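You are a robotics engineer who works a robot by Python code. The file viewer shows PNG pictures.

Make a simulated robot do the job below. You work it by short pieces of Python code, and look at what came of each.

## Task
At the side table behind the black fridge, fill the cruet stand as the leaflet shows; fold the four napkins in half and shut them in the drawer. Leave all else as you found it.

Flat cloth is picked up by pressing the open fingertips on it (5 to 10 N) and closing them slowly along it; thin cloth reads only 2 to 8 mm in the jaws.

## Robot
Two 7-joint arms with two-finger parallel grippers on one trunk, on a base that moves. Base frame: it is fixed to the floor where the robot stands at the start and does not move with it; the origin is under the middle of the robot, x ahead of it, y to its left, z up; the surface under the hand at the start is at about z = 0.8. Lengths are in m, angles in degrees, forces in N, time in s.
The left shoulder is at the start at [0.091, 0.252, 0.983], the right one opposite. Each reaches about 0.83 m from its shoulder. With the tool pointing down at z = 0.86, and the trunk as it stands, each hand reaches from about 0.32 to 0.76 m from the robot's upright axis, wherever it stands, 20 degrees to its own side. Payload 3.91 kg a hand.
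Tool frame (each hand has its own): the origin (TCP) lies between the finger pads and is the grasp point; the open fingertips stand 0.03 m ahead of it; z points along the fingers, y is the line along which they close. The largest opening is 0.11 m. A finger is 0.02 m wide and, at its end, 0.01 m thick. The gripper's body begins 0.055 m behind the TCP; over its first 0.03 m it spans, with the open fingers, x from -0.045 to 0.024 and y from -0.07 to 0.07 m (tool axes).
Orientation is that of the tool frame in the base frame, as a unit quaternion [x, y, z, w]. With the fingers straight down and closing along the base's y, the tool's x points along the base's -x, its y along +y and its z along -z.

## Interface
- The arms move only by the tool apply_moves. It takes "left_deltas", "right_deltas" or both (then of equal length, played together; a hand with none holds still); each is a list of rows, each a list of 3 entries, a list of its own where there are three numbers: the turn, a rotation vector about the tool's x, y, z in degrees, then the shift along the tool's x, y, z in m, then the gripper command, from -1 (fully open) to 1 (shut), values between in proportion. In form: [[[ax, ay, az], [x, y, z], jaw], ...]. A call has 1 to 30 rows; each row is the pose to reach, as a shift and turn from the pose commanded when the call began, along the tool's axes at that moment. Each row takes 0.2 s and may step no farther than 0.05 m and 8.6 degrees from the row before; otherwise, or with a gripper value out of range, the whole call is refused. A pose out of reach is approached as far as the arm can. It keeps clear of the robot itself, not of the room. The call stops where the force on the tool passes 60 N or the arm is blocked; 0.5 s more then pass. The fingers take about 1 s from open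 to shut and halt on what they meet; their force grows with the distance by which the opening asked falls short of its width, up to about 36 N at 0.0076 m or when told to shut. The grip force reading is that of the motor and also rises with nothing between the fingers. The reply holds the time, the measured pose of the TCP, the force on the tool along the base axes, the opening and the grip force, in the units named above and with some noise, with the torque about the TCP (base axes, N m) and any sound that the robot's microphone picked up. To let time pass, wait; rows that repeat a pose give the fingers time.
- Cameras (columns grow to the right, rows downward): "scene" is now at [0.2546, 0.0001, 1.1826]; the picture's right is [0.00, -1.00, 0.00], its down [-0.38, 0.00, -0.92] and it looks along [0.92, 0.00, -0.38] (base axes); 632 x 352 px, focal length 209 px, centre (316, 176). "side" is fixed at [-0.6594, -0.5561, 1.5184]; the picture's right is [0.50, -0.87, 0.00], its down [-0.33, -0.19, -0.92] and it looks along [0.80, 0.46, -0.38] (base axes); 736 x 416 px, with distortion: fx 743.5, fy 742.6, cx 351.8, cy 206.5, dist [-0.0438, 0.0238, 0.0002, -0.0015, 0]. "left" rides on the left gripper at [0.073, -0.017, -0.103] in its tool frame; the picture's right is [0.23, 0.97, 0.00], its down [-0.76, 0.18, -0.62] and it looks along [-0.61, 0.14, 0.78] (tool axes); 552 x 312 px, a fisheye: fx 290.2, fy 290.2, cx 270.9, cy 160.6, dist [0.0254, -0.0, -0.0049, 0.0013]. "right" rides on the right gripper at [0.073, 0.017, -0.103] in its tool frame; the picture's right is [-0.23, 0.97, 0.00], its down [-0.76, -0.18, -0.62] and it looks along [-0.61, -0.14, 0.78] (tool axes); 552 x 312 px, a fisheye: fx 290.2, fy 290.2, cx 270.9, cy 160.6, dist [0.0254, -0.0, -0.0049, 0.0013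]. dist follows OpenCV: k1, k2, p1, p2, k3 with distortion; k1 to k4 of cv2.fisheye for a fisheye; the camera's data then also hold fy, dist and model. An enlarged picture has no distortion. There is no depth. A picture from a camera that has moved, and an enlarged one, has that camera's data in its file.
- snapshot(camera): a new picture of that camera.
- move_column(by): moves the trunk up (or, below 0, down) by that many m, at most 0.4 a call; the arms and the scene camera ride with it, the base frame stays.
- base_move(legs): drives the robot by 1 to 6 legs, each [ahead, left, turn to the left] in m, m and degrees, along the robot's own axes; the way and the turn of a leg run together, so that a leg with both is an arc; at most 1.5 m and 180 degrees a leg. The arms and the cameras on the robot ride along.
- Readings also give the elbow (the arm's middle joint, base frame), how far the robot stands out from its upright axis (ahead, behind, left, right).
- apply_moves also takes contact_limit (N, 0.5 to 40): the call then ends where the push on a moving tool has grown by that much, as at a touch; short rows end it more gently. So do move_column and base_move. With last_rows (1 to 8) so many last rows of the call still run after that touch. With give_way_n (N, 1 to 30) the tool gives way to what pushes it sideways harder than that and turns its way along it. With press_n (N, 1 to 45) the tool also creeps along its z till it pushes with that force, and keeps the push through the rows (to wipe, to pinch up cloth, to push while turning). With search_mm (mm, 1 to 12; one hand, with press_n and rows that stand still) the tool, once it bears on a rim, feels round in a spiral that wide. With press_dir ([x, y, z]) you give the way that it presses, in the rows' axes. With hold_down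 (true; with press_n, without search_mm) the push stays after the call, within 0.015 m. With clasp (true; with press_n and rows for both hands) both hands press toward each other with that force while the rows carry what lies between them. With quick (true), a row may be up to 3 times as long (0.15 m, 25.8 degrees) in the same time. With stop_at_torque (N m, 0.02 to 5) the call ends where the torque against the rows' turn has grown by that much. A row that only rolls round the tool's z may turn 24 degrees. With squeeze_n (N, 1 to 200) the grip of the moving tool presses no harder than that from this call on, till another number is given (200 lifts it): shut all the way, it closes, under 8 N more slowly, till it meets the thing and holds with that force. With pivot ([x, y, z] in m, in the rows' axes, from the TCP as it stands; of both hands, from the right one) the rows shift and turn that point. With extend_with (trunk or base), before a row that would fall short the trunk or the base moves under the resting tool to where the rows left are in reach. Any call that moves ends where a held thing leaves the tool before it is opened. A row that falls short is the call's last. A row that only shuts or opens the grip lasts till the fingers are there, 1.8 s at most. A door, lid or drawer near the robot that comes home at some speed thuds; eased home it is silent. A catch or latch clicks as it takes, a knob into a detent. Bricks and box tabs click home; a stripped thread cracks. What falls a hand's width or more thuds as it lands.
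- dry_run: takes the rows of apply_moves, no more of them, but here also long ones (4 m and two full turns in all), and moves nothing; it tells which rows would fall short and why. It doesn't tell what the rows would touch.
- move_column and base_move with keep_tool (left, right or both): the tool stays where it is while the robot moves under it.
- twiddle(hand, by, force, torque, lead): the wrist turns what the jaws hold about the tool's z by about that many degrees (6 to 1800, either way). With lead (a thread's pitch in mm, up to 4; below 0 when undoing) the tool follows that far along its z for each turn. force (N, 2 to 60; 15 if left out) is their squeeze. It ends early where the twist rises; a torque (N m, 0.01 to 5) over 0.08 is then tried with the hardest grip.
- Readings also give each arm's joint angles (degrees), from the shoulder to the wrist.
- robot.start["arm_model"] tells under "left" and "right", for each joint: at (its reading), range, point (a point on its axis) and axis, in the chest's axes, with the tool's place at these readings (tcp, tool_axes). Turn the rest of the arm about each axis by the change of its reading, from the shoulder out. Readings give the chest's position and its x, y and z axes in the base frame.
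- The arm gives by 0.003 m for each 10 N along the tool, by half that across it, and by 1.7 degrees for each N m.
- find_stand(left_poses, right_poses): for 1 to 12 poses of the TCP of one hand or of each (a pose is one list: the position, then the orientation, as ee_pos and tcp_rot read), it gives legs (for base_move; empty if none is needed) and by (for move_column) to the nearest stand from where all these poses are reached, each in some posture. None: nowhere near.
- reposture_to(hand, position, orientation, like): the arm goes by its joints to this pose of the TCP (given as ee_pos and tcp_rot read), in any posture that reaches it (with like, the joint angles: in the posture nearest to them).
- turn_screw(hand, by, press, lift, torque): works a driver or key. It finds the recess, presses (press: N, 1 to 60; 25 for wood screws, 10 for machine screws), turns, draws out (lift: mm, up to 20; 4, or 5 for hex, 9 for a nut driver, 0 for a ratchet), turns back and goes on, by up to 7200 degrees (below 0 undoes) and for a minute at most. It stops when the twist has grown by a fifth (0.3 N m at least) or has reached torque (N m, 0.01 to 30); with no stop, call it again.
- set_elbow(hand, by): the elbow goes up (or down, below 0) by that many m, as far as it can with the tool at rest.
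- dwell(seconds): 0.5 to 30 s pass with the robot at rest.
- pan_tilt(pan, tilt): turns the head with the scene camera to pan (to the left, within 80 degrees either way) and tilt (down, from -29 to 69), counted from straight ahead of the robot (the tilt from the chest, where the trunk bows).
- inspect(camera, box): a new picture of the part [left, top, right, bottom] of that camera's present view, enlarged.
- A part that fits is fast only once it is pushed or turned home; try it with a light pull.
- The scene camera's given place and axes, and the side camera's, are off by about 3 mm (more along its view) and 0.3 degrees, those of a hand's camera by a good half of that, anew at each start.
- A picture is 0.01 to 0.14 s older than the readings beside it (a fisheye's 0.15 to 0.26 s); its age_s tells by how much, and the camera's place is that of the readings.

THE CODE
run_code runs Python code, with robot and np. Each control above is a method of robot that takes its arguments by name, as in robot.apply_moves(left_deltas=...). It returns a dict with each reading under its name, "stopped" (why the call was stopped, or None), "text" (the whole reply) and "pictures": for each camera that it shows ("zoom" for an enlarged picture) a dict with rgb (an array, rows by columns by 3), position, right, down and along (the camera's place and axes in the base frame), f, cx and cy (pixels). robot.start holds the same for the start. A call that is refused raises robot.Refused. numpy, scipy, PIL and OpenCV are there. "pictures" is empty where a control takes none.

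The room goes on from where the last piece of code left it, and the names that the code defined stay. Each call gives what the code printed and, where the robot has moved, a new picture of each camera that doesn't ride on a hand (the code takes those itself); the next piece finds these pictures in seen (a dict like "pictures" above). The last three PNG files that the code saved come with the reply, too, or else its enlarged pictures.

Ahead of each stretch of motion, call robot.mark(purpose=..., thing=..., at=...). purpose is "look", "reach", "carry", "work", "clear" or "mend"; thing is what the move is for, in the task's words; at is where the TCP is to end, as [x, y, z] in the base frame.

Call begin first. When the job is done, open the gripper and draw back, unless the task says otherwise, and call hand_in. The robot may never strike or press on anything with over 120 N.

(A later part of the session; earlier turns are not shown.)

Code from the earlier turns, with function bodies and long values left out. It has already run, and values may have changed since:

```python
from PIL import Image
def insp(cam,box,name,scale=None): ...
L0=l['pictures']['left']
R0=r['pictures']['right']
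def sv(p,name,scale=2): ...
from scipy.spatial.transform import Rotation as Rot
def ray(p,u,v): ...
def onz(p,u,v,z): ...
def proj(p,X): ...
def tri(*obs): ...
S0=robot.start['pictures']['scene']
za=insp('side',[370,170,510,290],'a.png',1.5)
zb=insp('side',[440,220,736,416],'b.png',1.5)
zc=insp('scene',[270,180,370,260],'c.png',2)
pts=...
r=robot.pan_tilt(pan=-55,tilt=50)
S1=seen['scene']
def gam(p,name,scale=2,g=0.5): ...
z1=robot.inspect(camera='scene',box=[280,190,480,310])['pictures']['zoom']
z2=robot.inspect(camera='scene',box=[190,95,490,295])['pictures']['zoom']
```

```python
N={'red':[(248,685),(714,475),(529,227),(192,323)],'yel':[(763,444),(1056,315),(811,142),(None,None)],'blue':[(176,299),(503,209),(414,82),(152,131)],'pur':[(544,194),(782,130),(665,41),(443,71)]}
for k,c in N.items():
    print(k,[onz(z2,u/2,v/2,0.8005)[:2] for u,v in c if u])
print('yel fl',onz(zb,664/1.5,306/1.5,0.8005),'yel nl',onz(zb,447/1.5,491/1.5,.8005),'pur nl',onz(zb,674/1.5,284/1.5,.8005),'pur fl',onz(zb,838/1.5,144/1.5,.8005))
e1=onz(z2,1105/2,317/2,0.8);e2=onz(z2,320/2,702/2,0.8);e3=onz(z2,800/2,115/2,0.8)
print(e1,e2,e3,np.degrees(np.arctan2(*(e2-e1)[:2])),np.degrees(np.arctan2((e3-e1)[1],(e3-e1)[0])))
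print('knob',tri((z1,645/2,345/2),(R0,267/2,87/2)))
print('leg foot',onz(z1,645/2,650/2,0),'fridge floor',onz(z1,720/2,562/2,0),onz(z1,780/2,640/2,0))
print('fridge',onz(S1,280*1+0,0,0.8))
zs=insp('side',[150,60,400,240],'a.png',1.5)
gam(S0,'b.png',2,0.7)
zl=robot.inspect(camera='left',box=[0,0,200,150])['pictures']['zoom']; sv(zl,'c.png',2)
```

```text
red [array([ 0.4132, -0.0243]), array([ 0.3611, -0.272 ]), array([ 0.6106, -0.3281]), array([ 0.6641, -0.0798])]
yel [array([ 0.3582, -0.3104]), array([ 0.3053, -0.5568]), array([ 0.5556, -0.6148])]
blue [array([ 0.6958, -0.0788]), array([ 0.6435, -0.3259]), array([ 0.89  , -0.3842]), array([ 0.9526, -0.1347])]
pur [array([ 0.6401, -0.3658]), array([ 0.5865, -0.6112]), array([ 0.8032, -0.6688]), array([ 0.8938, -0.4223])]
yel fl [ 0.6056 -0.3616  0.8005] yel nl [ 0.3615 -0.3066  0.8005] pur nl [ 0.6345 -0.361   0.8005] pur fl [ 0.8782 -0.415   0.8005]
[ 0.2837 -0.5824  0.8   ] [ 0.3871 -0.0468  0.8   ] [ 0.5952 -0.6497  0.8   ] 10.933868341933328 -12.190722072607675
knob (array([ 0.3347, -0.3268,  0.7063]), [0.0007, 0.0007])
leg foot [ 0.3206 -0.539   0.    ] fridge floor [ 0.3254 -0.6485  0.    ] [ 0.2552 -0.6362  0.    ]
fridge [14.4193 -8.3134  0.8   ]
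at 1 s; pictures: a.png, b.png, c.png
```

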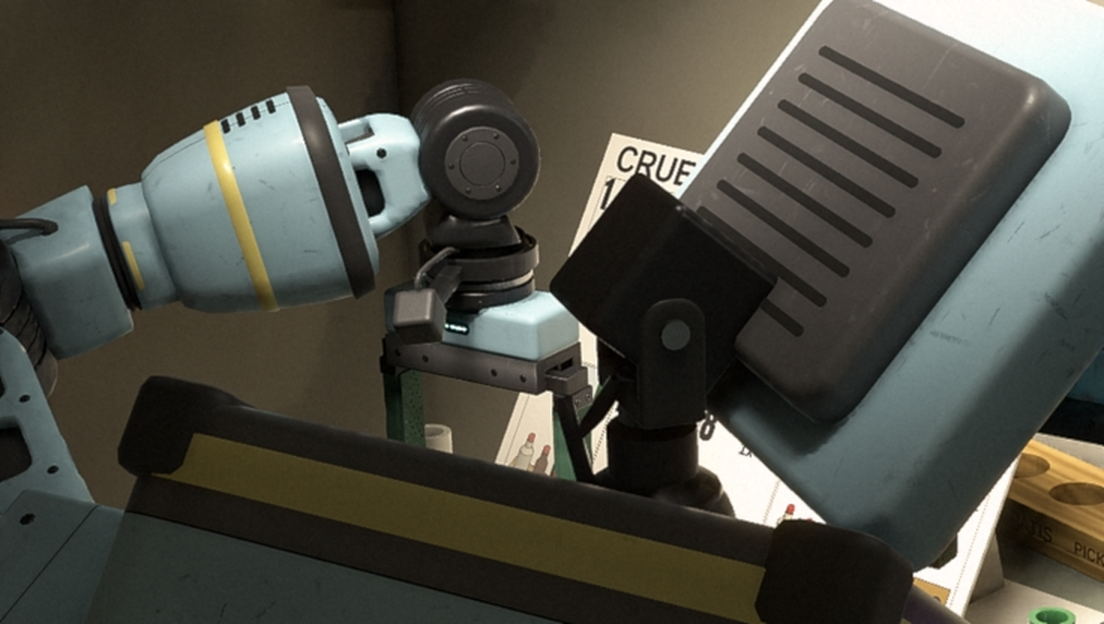

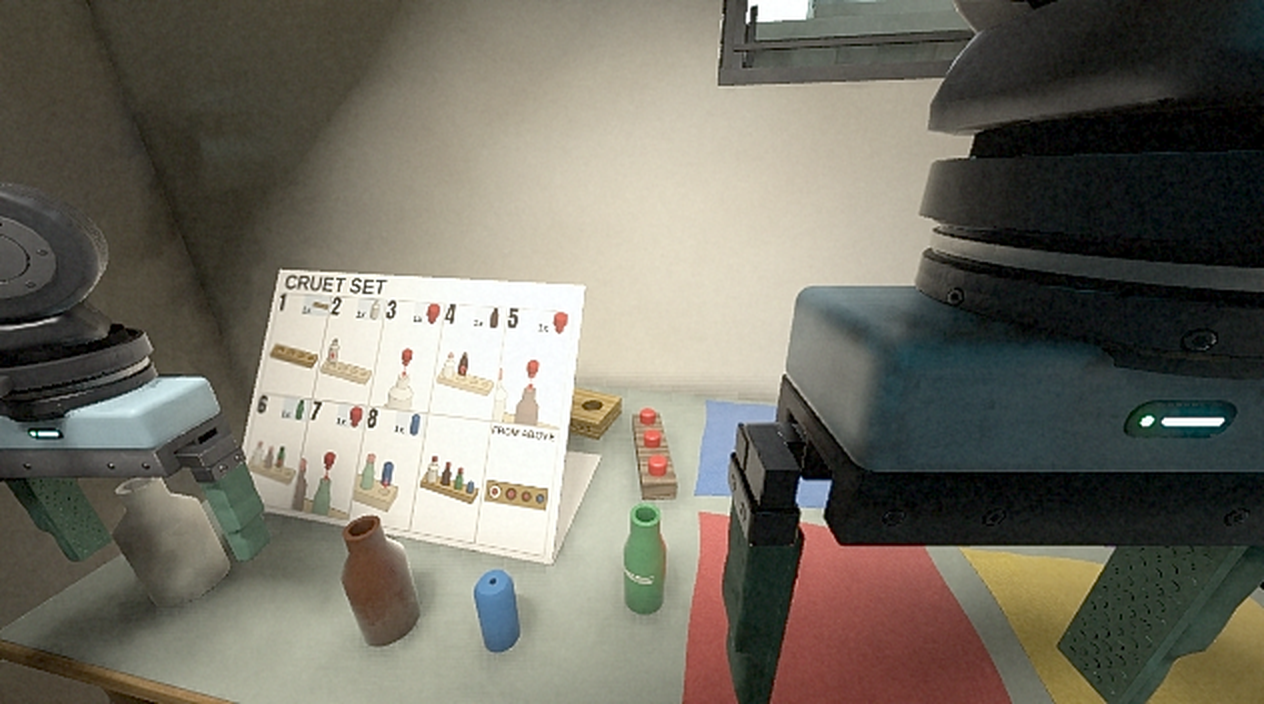

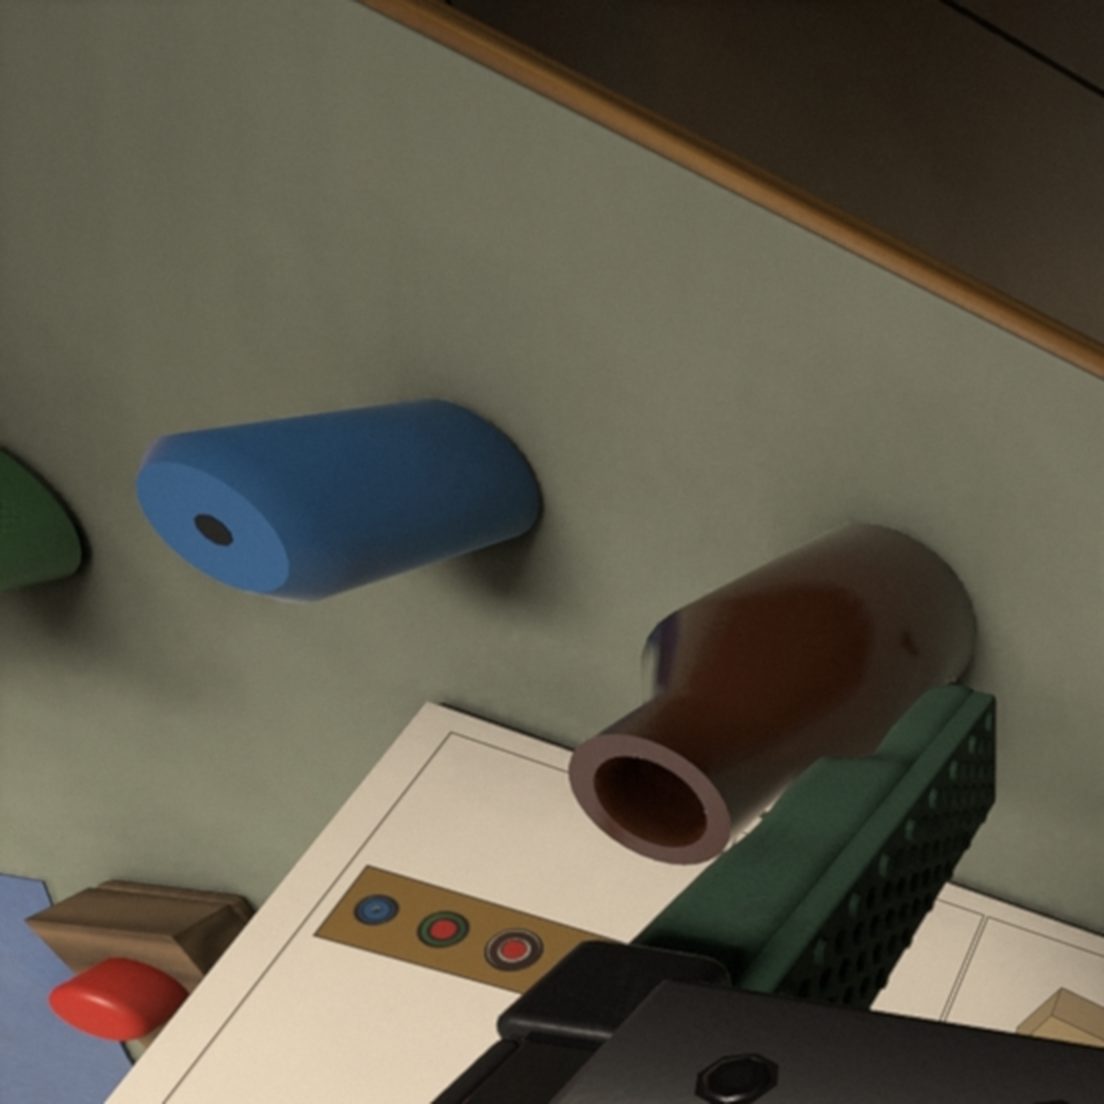

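```python
print(zl['rgb'].shape)
print('brown',tri((zl,650/2,800/2),(S0,363/2,527/2),(R0,1062/2,291/2)))
print('blue',tri((zl,214/2,529/2),(S0,494/2,580/2),(S1,161/2,558/2)))
print('white',tri((zs,433/1.5,430/1.5),(S0,136/2,484/2)))
print('leaf TL',tri((zs,612/1.5,134/1.5),(S0,280/2,269/2)))
print('leaf TR',tri((S1,89/2,136/2),(S0,585/2,286/2)))
print('leaf BR',tri((zl,430/2,703/2),(S0,553/2,563/2)))
print('leaf BL', onz(S0,240/2,508/2,0.8))
print('white base',onz(S0,192/2,575/2,0.8),onz(L0,697/2,265/2,0.8))
print('holes',[onz(za,u/1.5,v/1.5,0.8307) for u,v in [(487,168),(400,126),(585,210)]],onz(zc,422/2,200/2,0.8307))
for h,s in (('left',1),('right',-1)):
    for p in ([0.95,0.27,0.93],[0.86,0.05,0.9],[0.83,-0.02,0.85]):
        kw={h+'_poses':[p+[0,1,0,0]]}
        print(h,p,robot.find_stand(**kw)['text'])
```

```text
(552, 552, 3)
brown (array([0.5175, 0.2222, 0.9181]), [0.0012, 0.001, 0.0009])
blue (array([0.5066, 0.1183, 0.8717]), [0.0005, 0.0026, 0.0025])
white (array([0.539 , 0.4196, 0.9411]), [0.0023, 0.0023])
leaf TL (array([0.765 , 0.4299, 1.0801]), [0.0, 0.0])
leaf TR (array([0.6962, 0.0502, 1.0761]), [0.0005, 0.0005])
leaf BR (array([0.578 , 0.0838, 0.8062]), [0.0001, 0.0001])
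leaf BL [0.6644 0.4925 0.8   ]
white base [0.5684 0.4595 0.8   ] [0.5635 0.4407 0.8   ]
holes [array([0.8917, 0.1253, 0.8307]), array([0.9198, 0.1845, 0.8307]), array([0.8676, 0.0649, 0.8307])] [0.8676 0.0667 0.8307]
left [0.95, 0.27, 0.93] legs: [[0.3, 0.075, 0.0], [0.0, 0.0, -15.0]]
by: 0.0
left [0.86, 0.05, 0.9] legs: [[0.225, -0.075, 0.0], [0.0, 0.0, -15.0]]
by: 0.0
left [0.83, -0.02, 0.85] legs: [[0.225, 0.0, 0.0], [0.0, 0.0, -15.0]]
by: 0.0
right [0.95, 0.27, 0.93] legs: [[0.3, 0.3, 0.0], [0.0, 0.0, 30.0]]
by: 0.1
right [0.86, 0.05, 0.9] legs: [[0.3, 0.15, 0.0]]
by: 0.0
right [0.83, -0.02, 0.85] legs: [[0.225, 0.0, 0.0], [0.0, 0.0, 15.0]]
by: 0.0
at 1 s; pictures: scene, side
```

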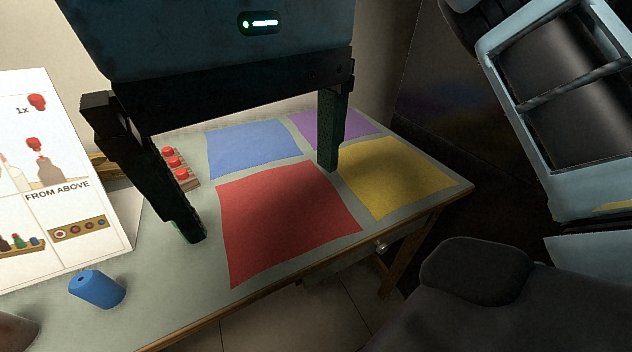

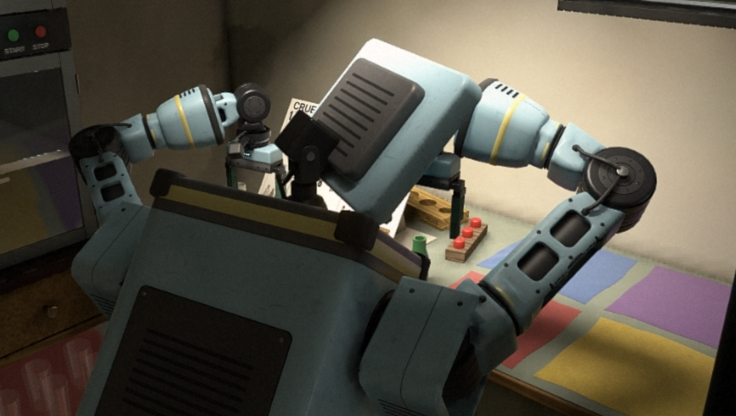

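```python
robot.mark(purpose="look",thing="white bottle and the room at the left",at=[0.4919,0.3395,0.9531])
r=robot.pan_tilt(pan=48,tilt=35)
print(r['head pan, tilt'])
S2=robot.snapshot(camera='scene')['pictures']['scene']; gam(S2,'a.png',2,0.6)
print(proj(S2,[0.54,0.42,0.87]))
u,v=proj(S2,[0.54,0.42,0.87])[0]
zw=robot.inspect(camera='scene',box=[u-60,v-50,u+60,v+50])['pictures']['zoom']; gam(zw,'b.png',2,0.7)
zlw=robot.inspect(camera='left',box=[290,90,440,240])['pictures']['zoom']; gam(zlw,'c.png',2,0.7)
```

```text
[-6.9, 39.1]
[[ 52.5123 216.4948]]
Traceback (most recent call last):
  File "code10", line 7, in <module>
    zw=robot.inspect(camera='scene',box=[u-60,v-50,u+60,v+50])['pictures']['zoom']; gam(zw,'b.png',2,0.7)
       ~~~~~~~~~~~~~^^^^^^^^^^^^^^^^^^^^^^^^^^^^^^^^^^^^^^^^^^
Refused: -7.487711531097148 is not a number from 0 to 632
at 3 s; pictures: scene, side, a.png
```

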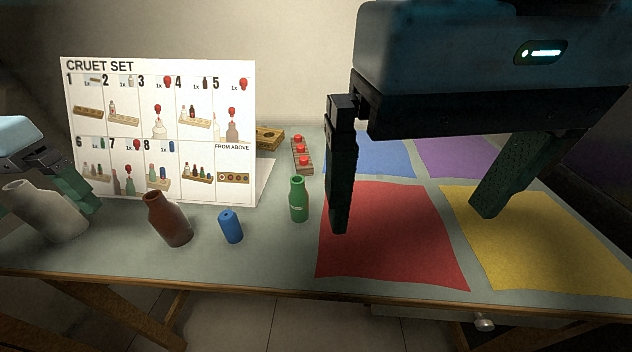

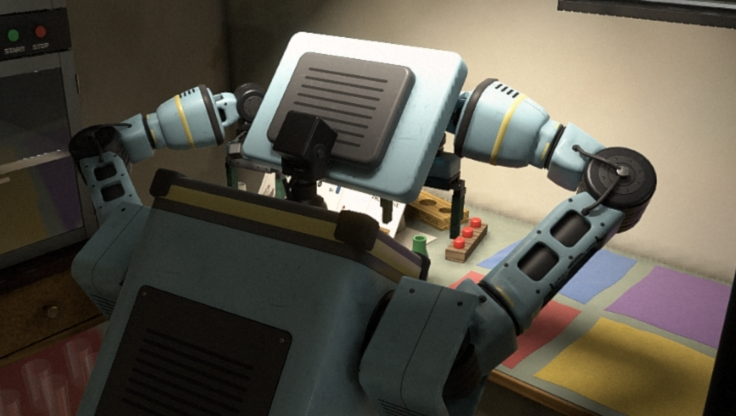

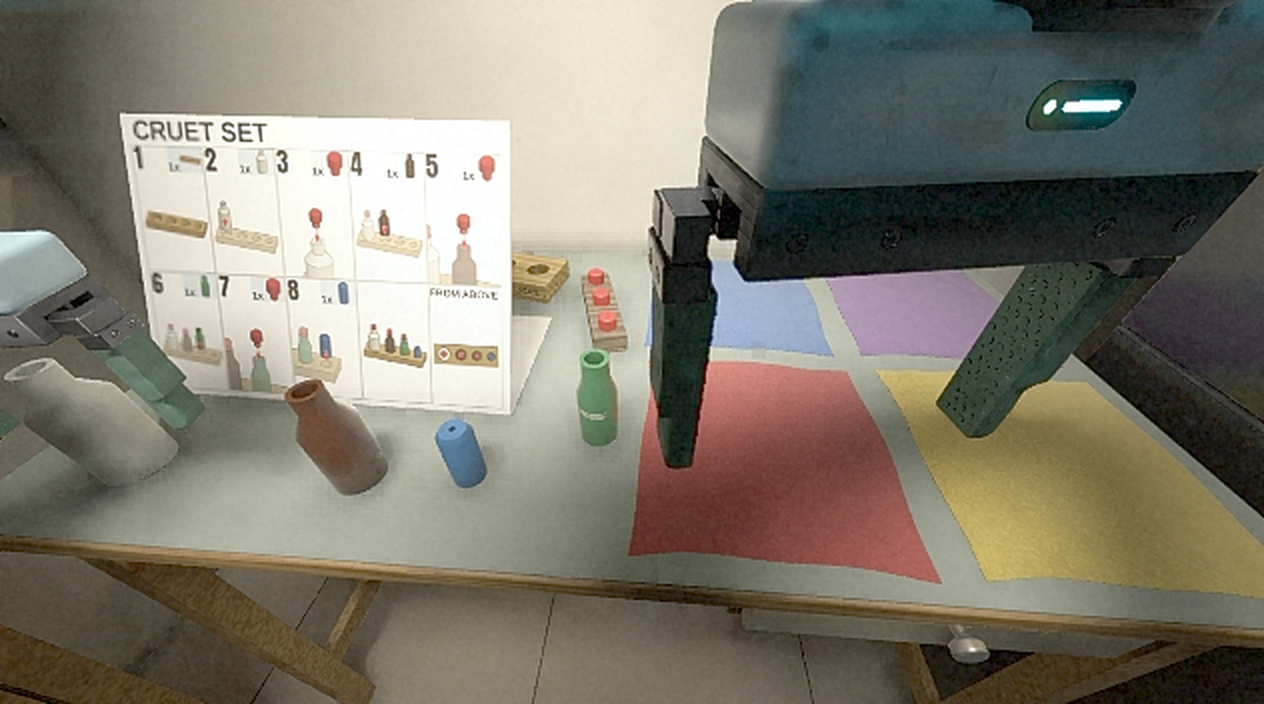

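```python
def zoom(cam,box):
    W,H={'scene':(632,352),'side':(736,416),'left':(552,312),'right':(552,312)}[cam]
    b=[max(0,box[0]),max(0,box[1]),min(W,box[2]),min(H,box[3])]
    return robot.inspect(camera=cam,box=[float(x) for x in b])['pictures']['zoom']
zw=zoom('scene',[0,170,110,250]); gam(zw,'a.png',2,0.7)
zbb=zoom('scene',[135,170,320,255]); gam(zbb,'b.png',2,0.7)
zlw=zoom('left',[290,90,440,240]); gam(zlw,'c.png',2,0.7)
print('left leg foot',onz(S2,372/2,690/2,0),onz(S2,360/2,704/2,0))
```

```text
left leg foot [0.5574 0.5281 0.    ] [0.5353 0.5452 0.    ]
at 3 s; pictures: a.png, b.png, c.png
```

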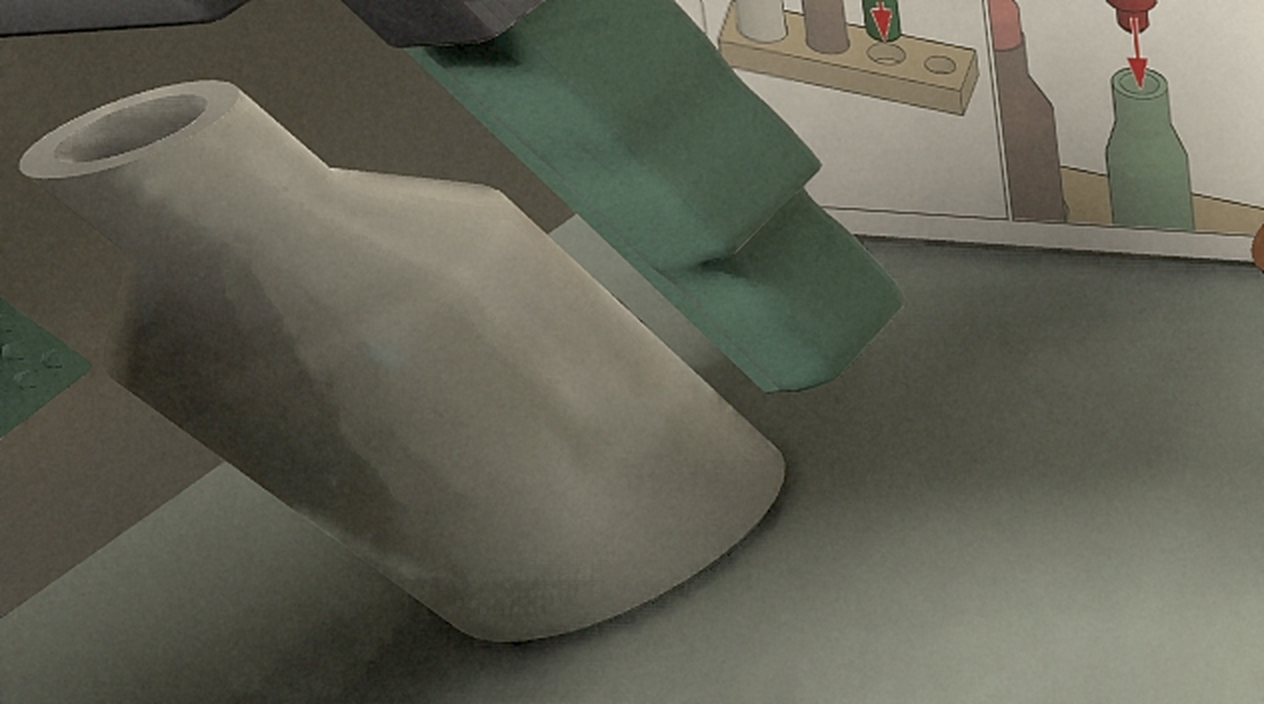

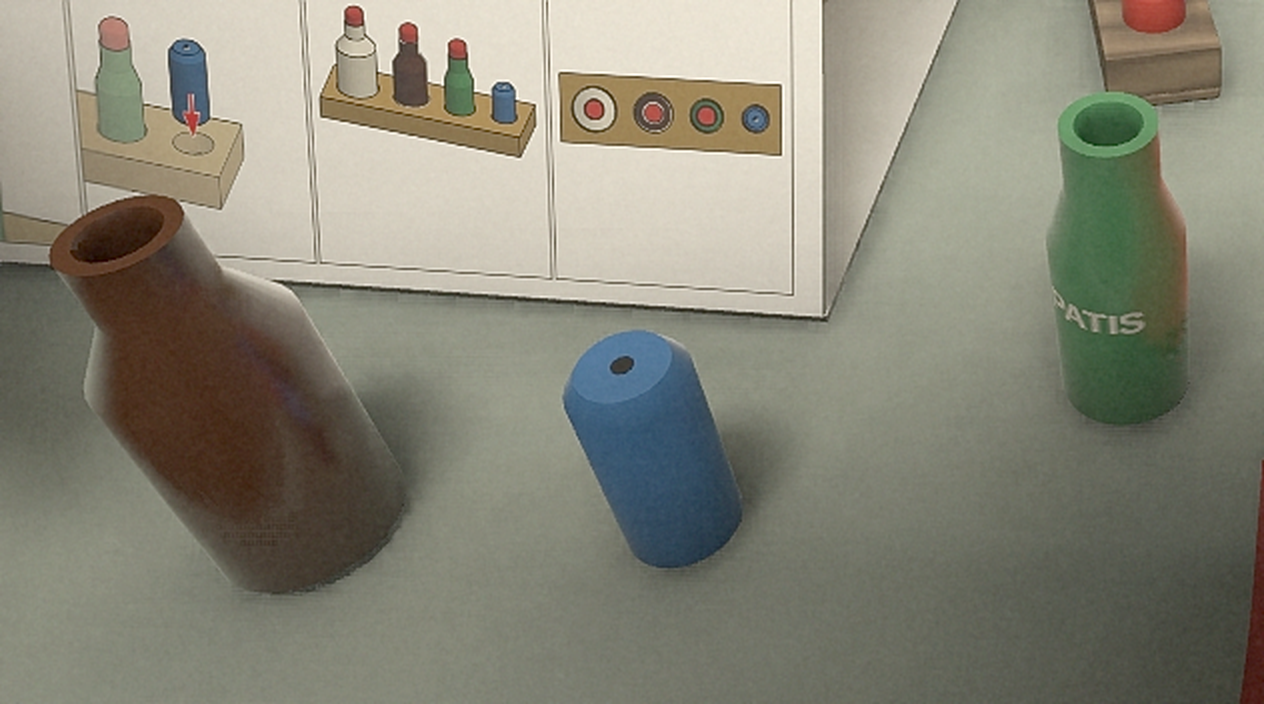

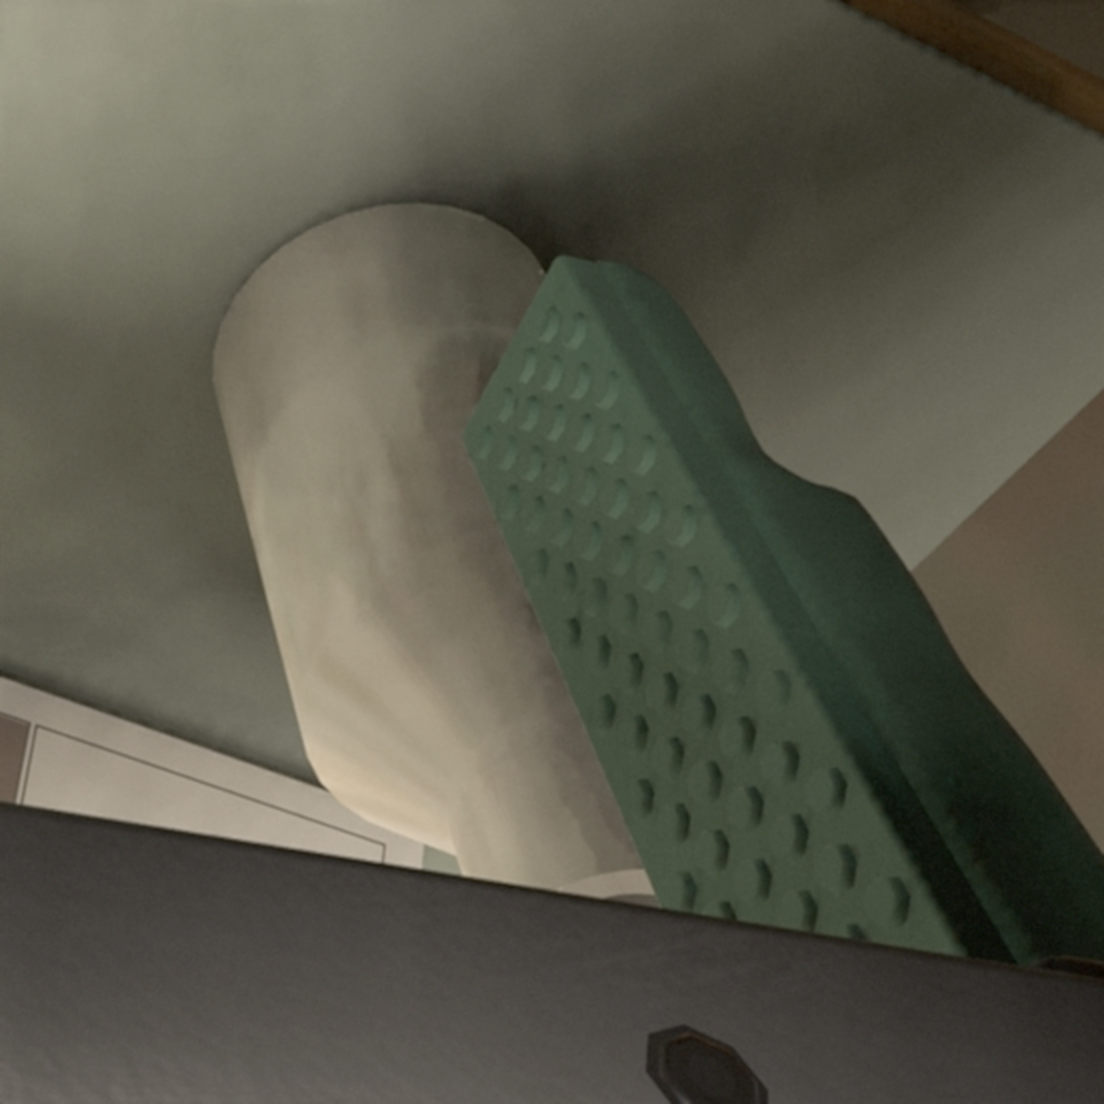

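```python
def circ(p,uvs,z,s=2):
    P=np.array([onz(p,u/s,v/s,z)[:2] for u,v in uvs])
    A=np.c_[2*P,np.ones(len(P))]; b=(P**2).sum(1); c=np.linalg.lstsq(A,b,rcond=None)[0]
    r=np.sqrt(c[2]+c[0]**2+c[1]**2)
    return c[:2],round(r,4),round(float(np.abs(np.linalg.norm(P-c[:2],axis=1)-r).max()),4)
print('white base L',circ(zlw,[(213,360),(240,290),(300,235),(405,203),(480,213),(540,265)],0.8))
print('white base S',circ(zw,[(470,633),(520,642),(600,622),(700,570),(770,510),(785,465)],0.8))
for z in (0.93,0.935,0.94): print('white top',z,circ(zw,[(20,163),(50,178),(150,157),(237,92),(215,81),(120,93)],z), onz(zs,433/1.5,430/1.5,z))
print('brown base',circ(zl,[(860,523),(930,550),(970,600),(974,650),(965,680)],0.8),circ(zbb,[(240,588),(285,594),(350,575),(398,525),(406,495)],0.8))
for z in (0.912,0.918): print('brown top',z,circ(zl,[(569,770),(610,733),(690,758),(731,830),(690,864),(610,840)],z),circ(zbb,[(51,257),(85,275),(150,255),(184,210),(155,195),(90,210)],z))
print('blue base',circ(zl,[(435,400),(490,425),(530,470),(541,510)],0.8),circ(zbb,[(640,558),(675,568),(720,552),(742,515)],0.8))
print('blue top',tri((zl,214/2,529/2),(zbb,622/2,365/2)))
print('green base',circ(zbb,[(1066,392),(1085,415),(1125,423),(1170,410),(1187,380)],0.8))
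for z in (0.9,0.906): print('green top',z,circ(zbb,[(1059,125),(1105,93),(1159,122),(1110,156),(1070,145),(1148,103)],z),circ(zbb,[(1073,125),(1108,103),(1145,123),(1109,145)],z))
print(robot.dry_run(left_deltas=[[[0,0,0],[-0.05,0.08,-0.02],-1]]))
```

```text
white base L (array([0.5663, 0.4424]), np.float64(0.0283), 0.0003)
white base S (array([0.5662, 0.4561]), np.float64(0.0286), 0.0004)
white top 0.93 (array([0.5606, 0.4485]), np.float64(0.0143), 0.0015) [0.5578 0.4339 0.93  ]
white top 0.935 (array([0.5537, 0.4384]), np.float64(0.014), 0.0014) [0.5474 0.4255 0.935 ]
white top 0.94 (array([0.5468, 0.4283]), np.float64(0.0137), 0.0014) [0.5371 0.4171 0.94  ]
brown base (array([0.5238, 0.2183]), np.float64(0.0251), 0.0007) (array([0.5212, 0.2251]), np.float64(0.0233), 0.0007)
brown top 0.912 (array([0.5237, 0.2174]), np.float64(0.014), 0.0006) (array([0.5277, 0.2307]), np.float64(0.0141), 0.0004)
brown top 0.918 (array([0.5194, 0.2218]), np.float64(0.0134), 0.0005) (array([0.5208, 0.2247]), np.float64(0.0137), 0.0004)
blue base (array([0.5099, 0.1134]), np.float64(0.0165), 0.0001) (array([0.5092, 0.1188]), np.float64(0.0154), 0.0003)
blue top (array([0.507 , 0.1182, 0.8712]), [0.0003, 0.0003])
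green base (array([ 0.5491, -0.0109]), np.float64(0.0199), 0.0005)
green top 0.9 (array([ 0.555 , -0.0114]), np.float64(0.0138), 0.0002) (array([ 0.5549, -0.0114]), np.float64(0.0096), 0.0005)
green top 0.906 (array([ 0.5478, -0.0114]), np.float64(0.0135), 0.0002) (array([ 0.5477, -0.0114]), np.float64(0.0094), 0.0004)
{'stopped': None, 'text': 'every row is in reach', 'every row is in reach': '', 'pictures': {}}
at 3 s; pictures: scene, side
```

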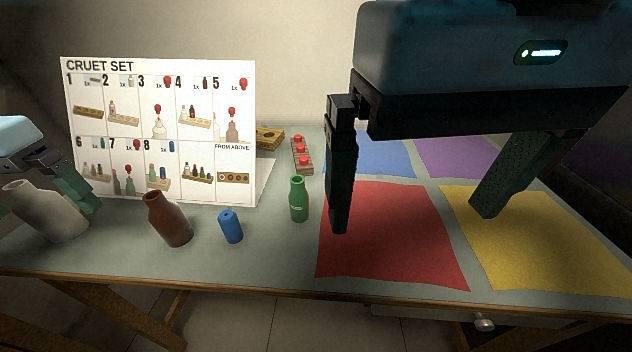

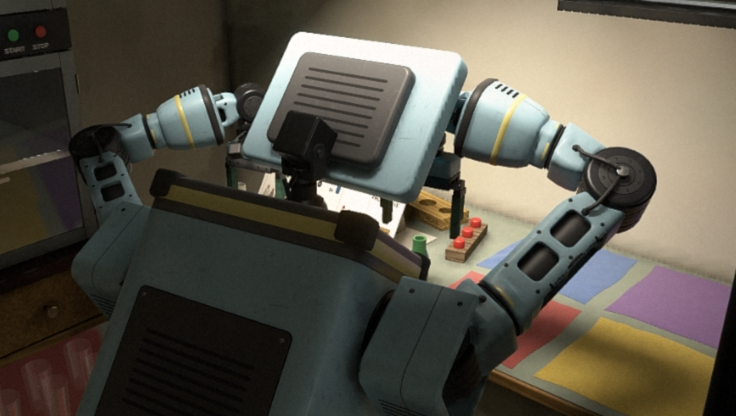

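```python
def zat(p,u,v,c,s=2):
    o,d=ray(p,u/s,v/s); t=((np.array(c)-o[:2])@d[:2])/(d[:2]@d[:2]); X=o+t*d
    return round(X[2],4),round(float(np.linalg.norm(X[:2]-c)),4)
cw=[0.5662,0.4561]
print('white',zat(zw,329,168,cw),zat(zw,500,190,cw),zat(zw,237,92,cw))
print('whiteL',zat(zlw,455,850,[0.5663,0.4424]),zat(zlw,315,770,[0.5663,0.4424]),[ (z,np.linalg.norm(onz(zlw,620/2,870/2,z)[:2]-[0.5663,0.4424]).round(4)) for z in(0.92,0.925,0.93)])
cb=[0.5212,0.2251]
print('brown',zat(zbb,222,266,cb),zat(zbb,290,290,cb),zat(zbb,184,210,cb))
cg=[0.5485,-0.0112]
print('green',zat(zbb,1162,183,cg),zat(zbb,1186,235,cg),zat(zbb,1159,122,cg))

R0m=np.diag([-1.,1,-1])
def down(yaw,tilt=0,roll=0):
    # tilt>0: fingers lean toward the tool's -x (forward at yaw 0)
    return Rot.from_euler('z',yaw,degrees=True)*Rot.from_matrix(R0m)*Rot.from_euler('y',-tilt,degrees=True)*Rot.from_euler('x',roll,degrees=True)
ST={'r':r}
def upd(r):
    ST['r']=r; return r
def pose(h):
    r=ST['r']; return np.array(r[h+'_ee_pos'],float),Rot.from_quat(r[h+'_tcp_rot'])
JAW={'left':-1.,'right':-1.}
def jaw(w): return float(np.clip(1-2*w/0.11,-1,1))
def plan(h,wps,v=0.2,w=36,blend=0.04,n=None,start=None):
    """wps: list of (pos, rot or None, jaw or None). Returns world rows along a blended path, eased at both ends."""
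    p0,r0=start if start else pose(h)
    P=[p0];Rr=[r0];J=[JAW[h]]
    for p,rr,j in wps:
        P.append(np.array(p,float) if p is not None else P[-1]);Rr.append(rr if rr is not None else Rr[-1]);J.append(j if j is not None else J[-1])
    T=[0]
    for i in range(1,len(P)):
        T.append(T[-1]+max(np.linalg.norm(P[i]-P[i-1])/v,np.degrees((Rr[i]*Rr[i-1].inv()).magnitude())/w,1e-3))
    T=np.array(T);P=np.array(P)
    from scipy.spatial.transform import Slerp
    sl=Slerp(T,Rot.concatenate(Rr))
    def at(t):
        hw=min(blend/v,t,T[-1]-t)
        ts=np.linspace(t-hw,t+hw,9).clip(0,T[-1])
        return np.array([np.interp(ts,T,P[:,k]).mean() for k in range(3)]),sl(ts).mean(),float(np.interp(t,T,J))
    if n is None: n=int(np.ceil(T[-1]/0.2))+(2 if T[-1]>0.35 else 0)
    wt=np.ones(n)
    if n>=5: wt[0]=0.45;wt[1]=0.85;wt[-1]=0.3;wt[-2]=0.65
    ts=np.cumsum(wt)/wt.sum()*T[-1]
    return [at(min(t,T[-1])) for t in ts]
def torows(h,W,start=None):
    p0,r0=start if start else pose(h)
    return [[[float(x) for x in (r0.inv()*rr).as_rotvec(degrees=True)],[float(x) for x in r0.inv().apply(p-p0)],float(j)] for p,rr,j in W]
def show(r,hs=('left','right')):
    s=f"t={r['clock']} stopped={r['stopped']} base={r['robot x, y, heading']}"
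    for h in hs:
        q=Rot.from_quat(r[h+'_tcp_rot']).as_matrix()
        s+=f"\n {h}: p={r[h+'_ee_pos']} yaw={np.degrees(np.arctan2(-q[0,1],q[1,1])):.1f} z={q[:,2].round(3)} F={r[h+'_ft_force']} T={r[h+'_torque']} open={r[h+'_opening']} g={r[h+'_grasp_force']} elbow={r[h+'_elbow']} q={r[h+'_joint angles']}"
    known=('clock','left_','right_','trunk travel','robot x','stands out','chest','head pan')
    for line in r['text'].split('\n'):
        if not line.startswith(known) or 'mean' in line: s+='\n  >> '+line
    print(s)
def run(left=None,right=None,dry=False,quiet=False,**kw):
    D={h:W for h,W in (('left',left),('right',right)) if W}
    n=max(len(W) for W in D.values())
    for h in D: D[h]=list(D[h])+[D[h][-1]]*(n-len(D[h]))
    if dry:
        idx=sorted(set(np.linspace(0,n-1,min(n,30)).round().astype(int)))
        print(robot.dry_run(**{h+'_deltas':torows(h,[W[i] for i in idx]) for h,W in D.items()})['text']); return
    st={h:None for h in D}
    for i in range(0,n,30):
        r=upd(robot.apply_moves(**{h+'_deltas':torows(h,W[i:i+30],st[h]) for h,W in D.items()},**kw))
        for h,W in D.items():
            JAW[h]=W[min(i+29,n-1)][2]; st[h]=W[min(i+29,n-1)][:2]
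        if r['stopped']: break
    if not quiet: show(r,list(D))
    return r
AM=robot.start['arm_model']
def fk(h,q,chest=None):
    m=AM[h]
    if chest is None: chest=(np.array(ST['r']['chest position']),np.array(ST['r']['chest axes']).T)
    Rm=np.eye(3);t=np.zeros(3);pts=[]
    for i in range(7):
        p=np.array(m['point'][i]);a=np.array(m['axis'][i]);a=a/np.linalg.norm(a)
        pts.append(Rm@p+t)
        Ri=Rot.from_rotvec(a*np.radians(q[i]-m['at'][i])).as_matrix()
        t=Rm@(p-Ri@p)+t;Rm=Rm@Ri
    tcp=Rm@np.array(m['tcp'])+t;Rt=Rm@np.array(m['tool_axes']).T
    c,C=chest
    return C@tcp+c,C@Rt,np.array(pts)@C.T+c
for h in('left','right'): print(fk(h,r[h+'_joint angles']))
```

```text
white (np.float64(0.9042), 0.0136) (np.float64(0.886), 0.0287) (np.float64(0.9247), 0.0131)
whiteL (np.float64(0.9044), 0.0136) (np.float64(0.8875), 0.0278) [(0.92, np.float64(0.0093)), (0.925, np.float64(0.0156)), (0.93, np.float64(0.0221))]
brown (np.float64(0.8965), 0.014) (np.float64(0.8808), 0.0237) (np.float64(0.9162), 0.0136)
green (np.float64(0.8825), 0.0139) (np.float64(0.8619), 0.0202) (np.float64(0.9051), 0.0138)
(array([0.4923, 0.3389, 0.9536]), array([[-0.9999,  0.0071,  0.0031],
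       [ 0.0071,  1.    , -0.    ],
       [-0.0031, -0.    , -0.9999]]), array([[0.0914, 0.1819, 0.9825],
       [0.0914, 0.2519, 0.9825],
       [0.1347, 0.3391, 1.005 ],
       [0.2602, 0.5278, 1.0662],
       [0.347 , 0.4822, 1.0968],
       [0.4916, 0.3389, 1.1436],
       [0.4918, 0.3389, 1.0886]]))
(array([ 0.3513, -0.0976,  1.0512]), array([[-1.    , -0.0024,  0.0011],
       [-0.0024,  1.    ,  0.0022],
       [-0.0011,  0.0022, -1.    ]]), array([[ 0.0914, -0.1821,  0.9825],
       [ 0.0914, -0.2521,  0.9825],
       [ 0.1655, -0.3016,  1.0275],
       [ 0.3465, -0.3919,  1.147 ],
       [ 0.364 , -0.3   ,  1.1896],
       [ 0.351 , -0.098 ,  1.2413],
       [ 0.3511, -0.0979,  1.1863]]))
at 3 s; pictures: none, as the robot has not moved
```

```python
robot.mark(purpose="reach",thing="white bottle",at=[0.5665,0.4435,0.936])
W=plan('left',[([0.51,0.375,0.975],down(0),jaw(0.1)),([0.5665,0.4435,0.972],down(0),jaw(0.06))],v=0.16)
r=run(left=W)
zz=zoom('left',[160,40,400,280]); gam(zz,'a.png',2,0.7)
```

```text
t=4.6 stopped=None base=[0.0001, 0.0003, 0.1]
 left: p=[0.5667, 0.4433, 0.9721] yaw=-0.1 z=[-0.004  0.002 -1.   ] F=[0.0, -0.1, 0.0] T=[0.02, 0.01, -0.01] open=0.0594 g=0.0 elbow=[0.2807, 0.513, 1.0709] q=[152.6, 56.4, -98.5, 75.4, 100.6, -106.5, 19.4]
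  >> left joints allow a turn about the tool's z of: [190.0, -150.0]
at 5 s; pictures: scene, side, a.png
```

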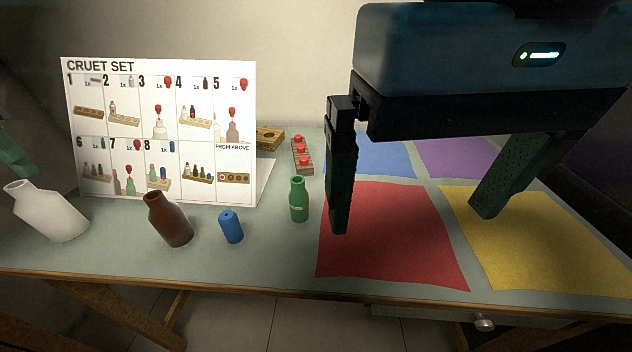

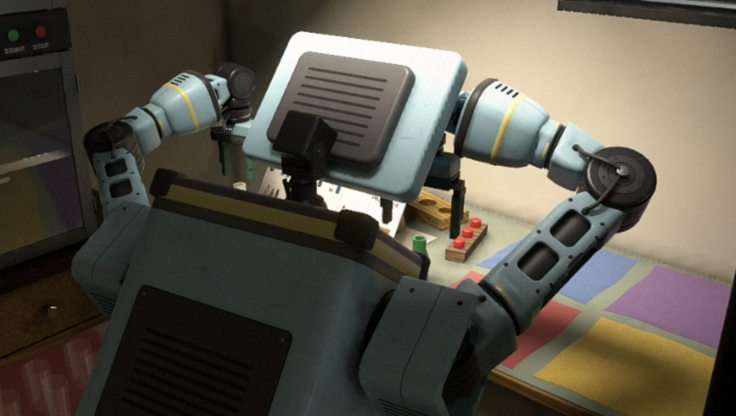

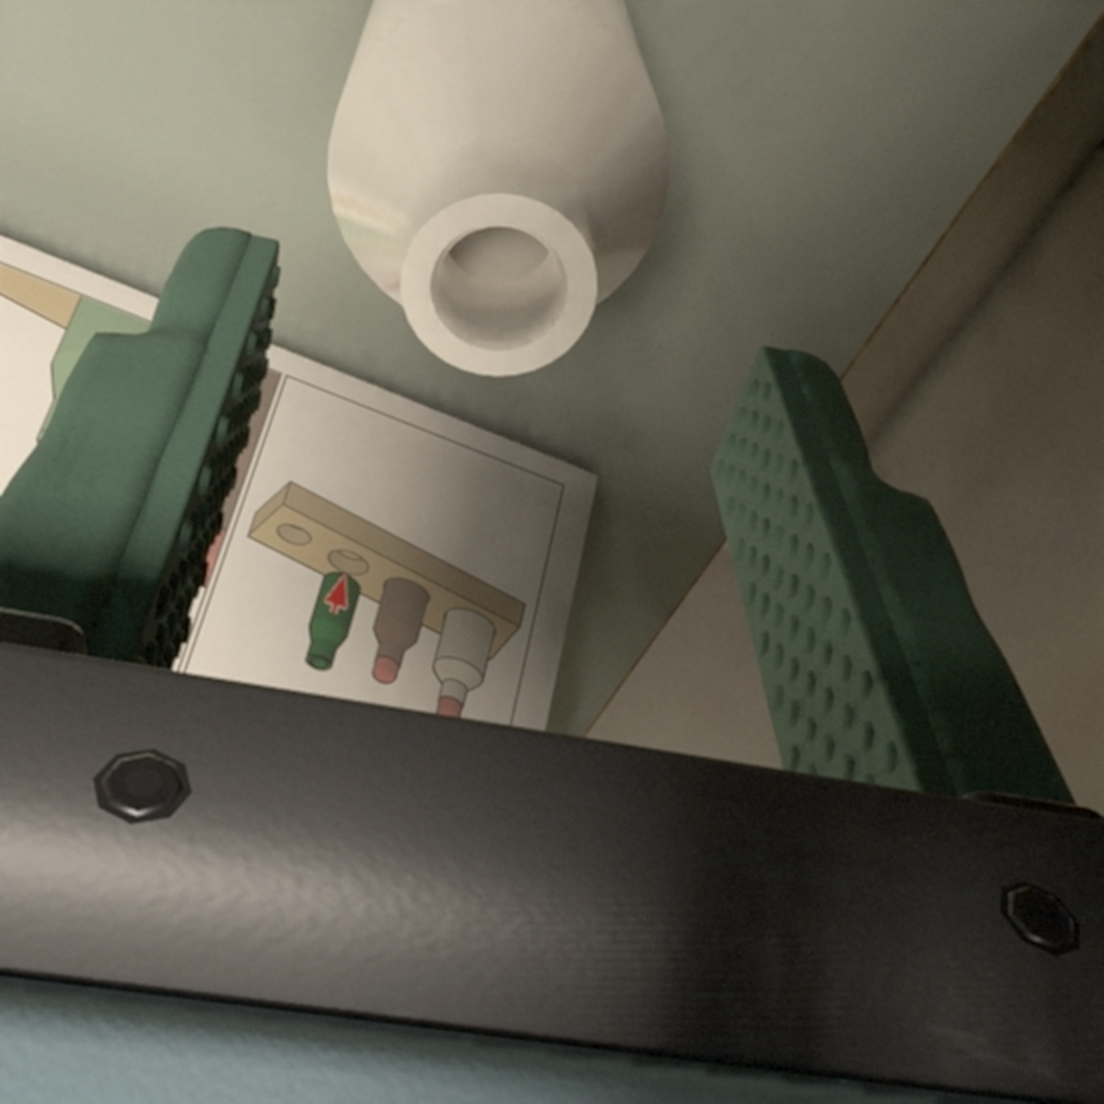

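```python
for z in (0.922,0.925,0.928): print(z,circ(zz,[(401,285),(500,192),(597,285),(498,377)],z))
p,Rr=pose('left')
def tp(h,v):
    p,Rr=pose(h); return p+Rr.apply(v)
for v in ([0.01,-0.0297,0.03],[0.01,0.0297,0.03],[-0.01,0.0297,0.03]): print(v,proj(zz,tp('left',v))*2)
for uv in ((278,239),(765,347),(712,466)): print(Rr.inv().apply(onz(zz,uv[0]/2,uv[1]/2,p[2]-0.03)-p))
print('leaf BL',tri((zz,597/2,476/2),(zlw,423/2,868/2)),onz(zz,597/2,476/2,0.803))
```

```text
0.922 (array([0.5673, 0.4422]), np.float64(0.014), 0.0001)
0.925 (array([0.5659, 0.4419]), np.float64(0.0137), 0.0001)
0.928 (array([0.5645, 0.4416]), np.float64(0.0134), 0.0001)
[0.01, -0.0297, 0.03] [[285.1409 232.9761]]
[0.01, 0.0297, 0.03] [[756.6708 335.1093]]
[-0.01, 0.0297, 0.03] [[704.2015 463.3743]]
[ 0.0091 -0.0304  0.03  ]
[0.0086 0.0314 0.0301]
[-0.0102  0.0309  0.03  ]
leaf BL (array([0.6638, 0.4889, 0.8195]), [0.0025, 0.0025]) [0.6723 0.4944 0.803 ]
at 5 s; pictures: none, as the robot has not moved
```

```python
W=plan('left',[([0.5657,0.4417,0.936],down(0),jaw(0.042))],v=0.09)
W+= [(W[-1][0],W[-1][1],1.0)]
r=run(left=W)
zz=zoom('left',[160,0,400,240]); gam(zz,'a.png',2,0.7)
```

```text
t=6.4 stopped=None base=[0.0001, 0.0003, 0.1]
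 left: p=[0.5659, 0.4419, 0.9357] yaw=-0.0 z=[ 0.002 -0.002 -1.   ] F=[0.1, -0.5, 0.3] T=[0.01, 0.01, 0.0] open=0.0258 g=35.9 elbow=[0.2759, 0.521, 1.0542] q=[148.9, 58.8, -98.4, 79.6, 99.4, -102.4, 20.9]
  >> left joints allow a turn about the tool's z of: [190.0, -150.0]
at 6 s; pictures: scene, side, a.png
```

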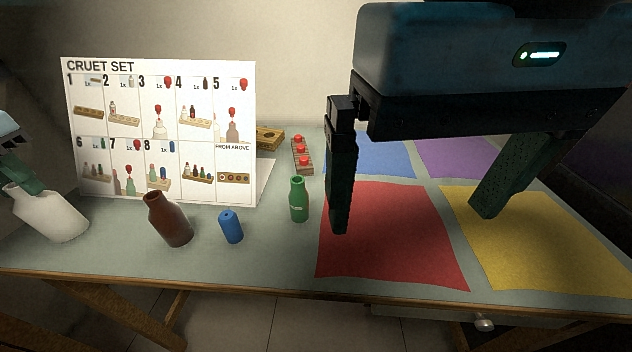

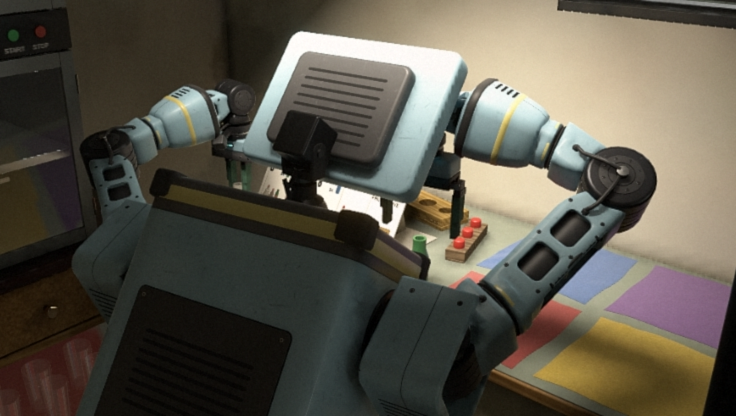

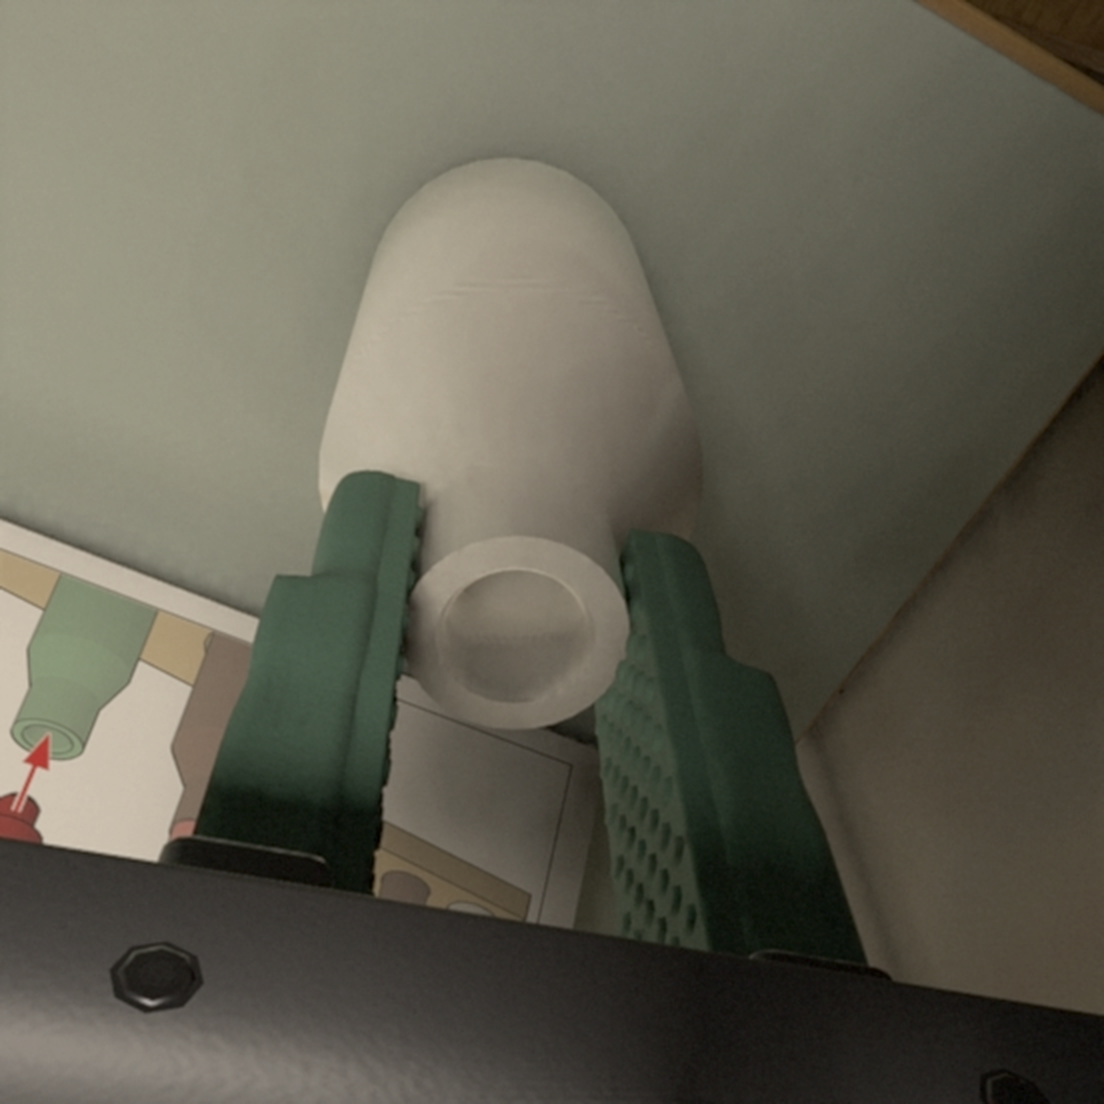

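```python
zw_held=zz
print(circ(zz,[(388,225),(440,175),(510,157),(580,180),(622,225)],0.8), circ(zz,[(408,632),(520,536),(629,630),(520,729)],0.925))
robot.mark(purpose="carry",thing="white bottle",at=[0.566,0.442,1.186])
r=upd(robot.move_column(by=0.25)); print(r['text'])
```

```text
(array([0.5654, 0.4413]), np.float64(0.0281), 0.0001) (array([0.5648, 0.443 ]), np.float64(0.0134), 0.0002)
clock: 10.1
left_ee_pos: [0.5667, 0.4419, 1.1834]
left_tcp_rot: [0.0, 1.0, -0.003, 0.003]
left_ft_force: [-0.1, 0.0, -1.4]
left_torque: [-0.01, -0.03, 0.0]
left_opening: 0.0258
left_grasp_force: 36.2
left_joint angles: [102.0, 43.4, -58.8, 57.3, 72.0, -114.9, 9.8]
left_elbow: [0.282, 0.462, 1.2519]
right_ee_pos: [0.3526, -0.0975, 1.3]
right_tcp_rot: [-0.001, 1.0, 0.002, 0.001]
right_ft_force: [0.2, -0.2, 0.3]
right_torque: [0.03, 0.04, 0.0]
right_opening: 0.11
right_grasp_force: 0.1
right_joint angles: [120.7, 25.4, -65.8, 104.1, -64.2, 115.0, -91.9]
right_elbow: [0.3159, -0.3699, 1.3471]
trunk travel left (down, up): [-0.491, 0.023]
robot x, y, heading: [0.0002, 0.0003, 0.1]
stands out: [0.61, 0.28, 0.54, 0.44]
chest position: [0.0038, 0.0003, 1.2431]
chest axes: [[0.9755, -0.0001, -0.22], [0.0, 1.0, -0.0003], [0.22, 0.0003, 0.9755]]
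head pan, tilt: [-6.9, 39.2]
at 10 s; pictures: scene, side
```

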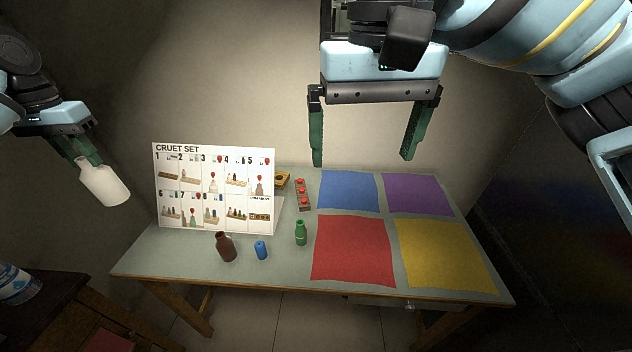

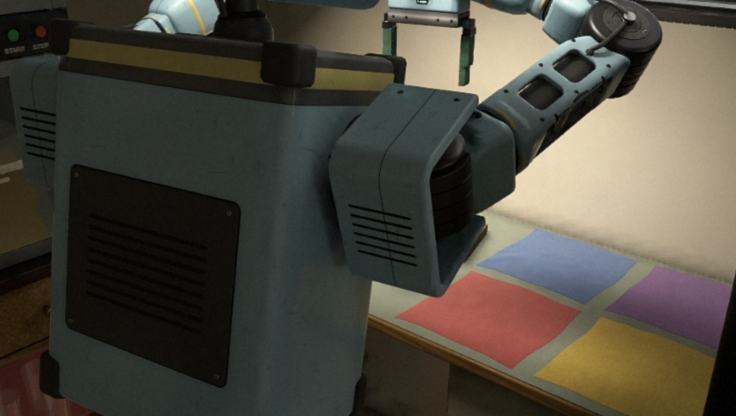

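```python
S3=seen['scene']; D3=seen['side']; gam(S3,'a.png',2,0.5); gam(D3,'b.png',1.7,0.5)
robot.mark(purpose="look",thing="room for the base at the left",at=[0.566,0.442,1.186])
r=upd(robot.pan_tilt(pan=35,tilt=50)); print(r['head pan, tilt'])
S4=robot.snapshot(camera='scene')['pictures']['scene']; gam(S4,'c.png',2,0.5)
```

```text
[35.0, 50.1]
at 12 s; pictures: scene, side, a.png, b.png, c.png
```

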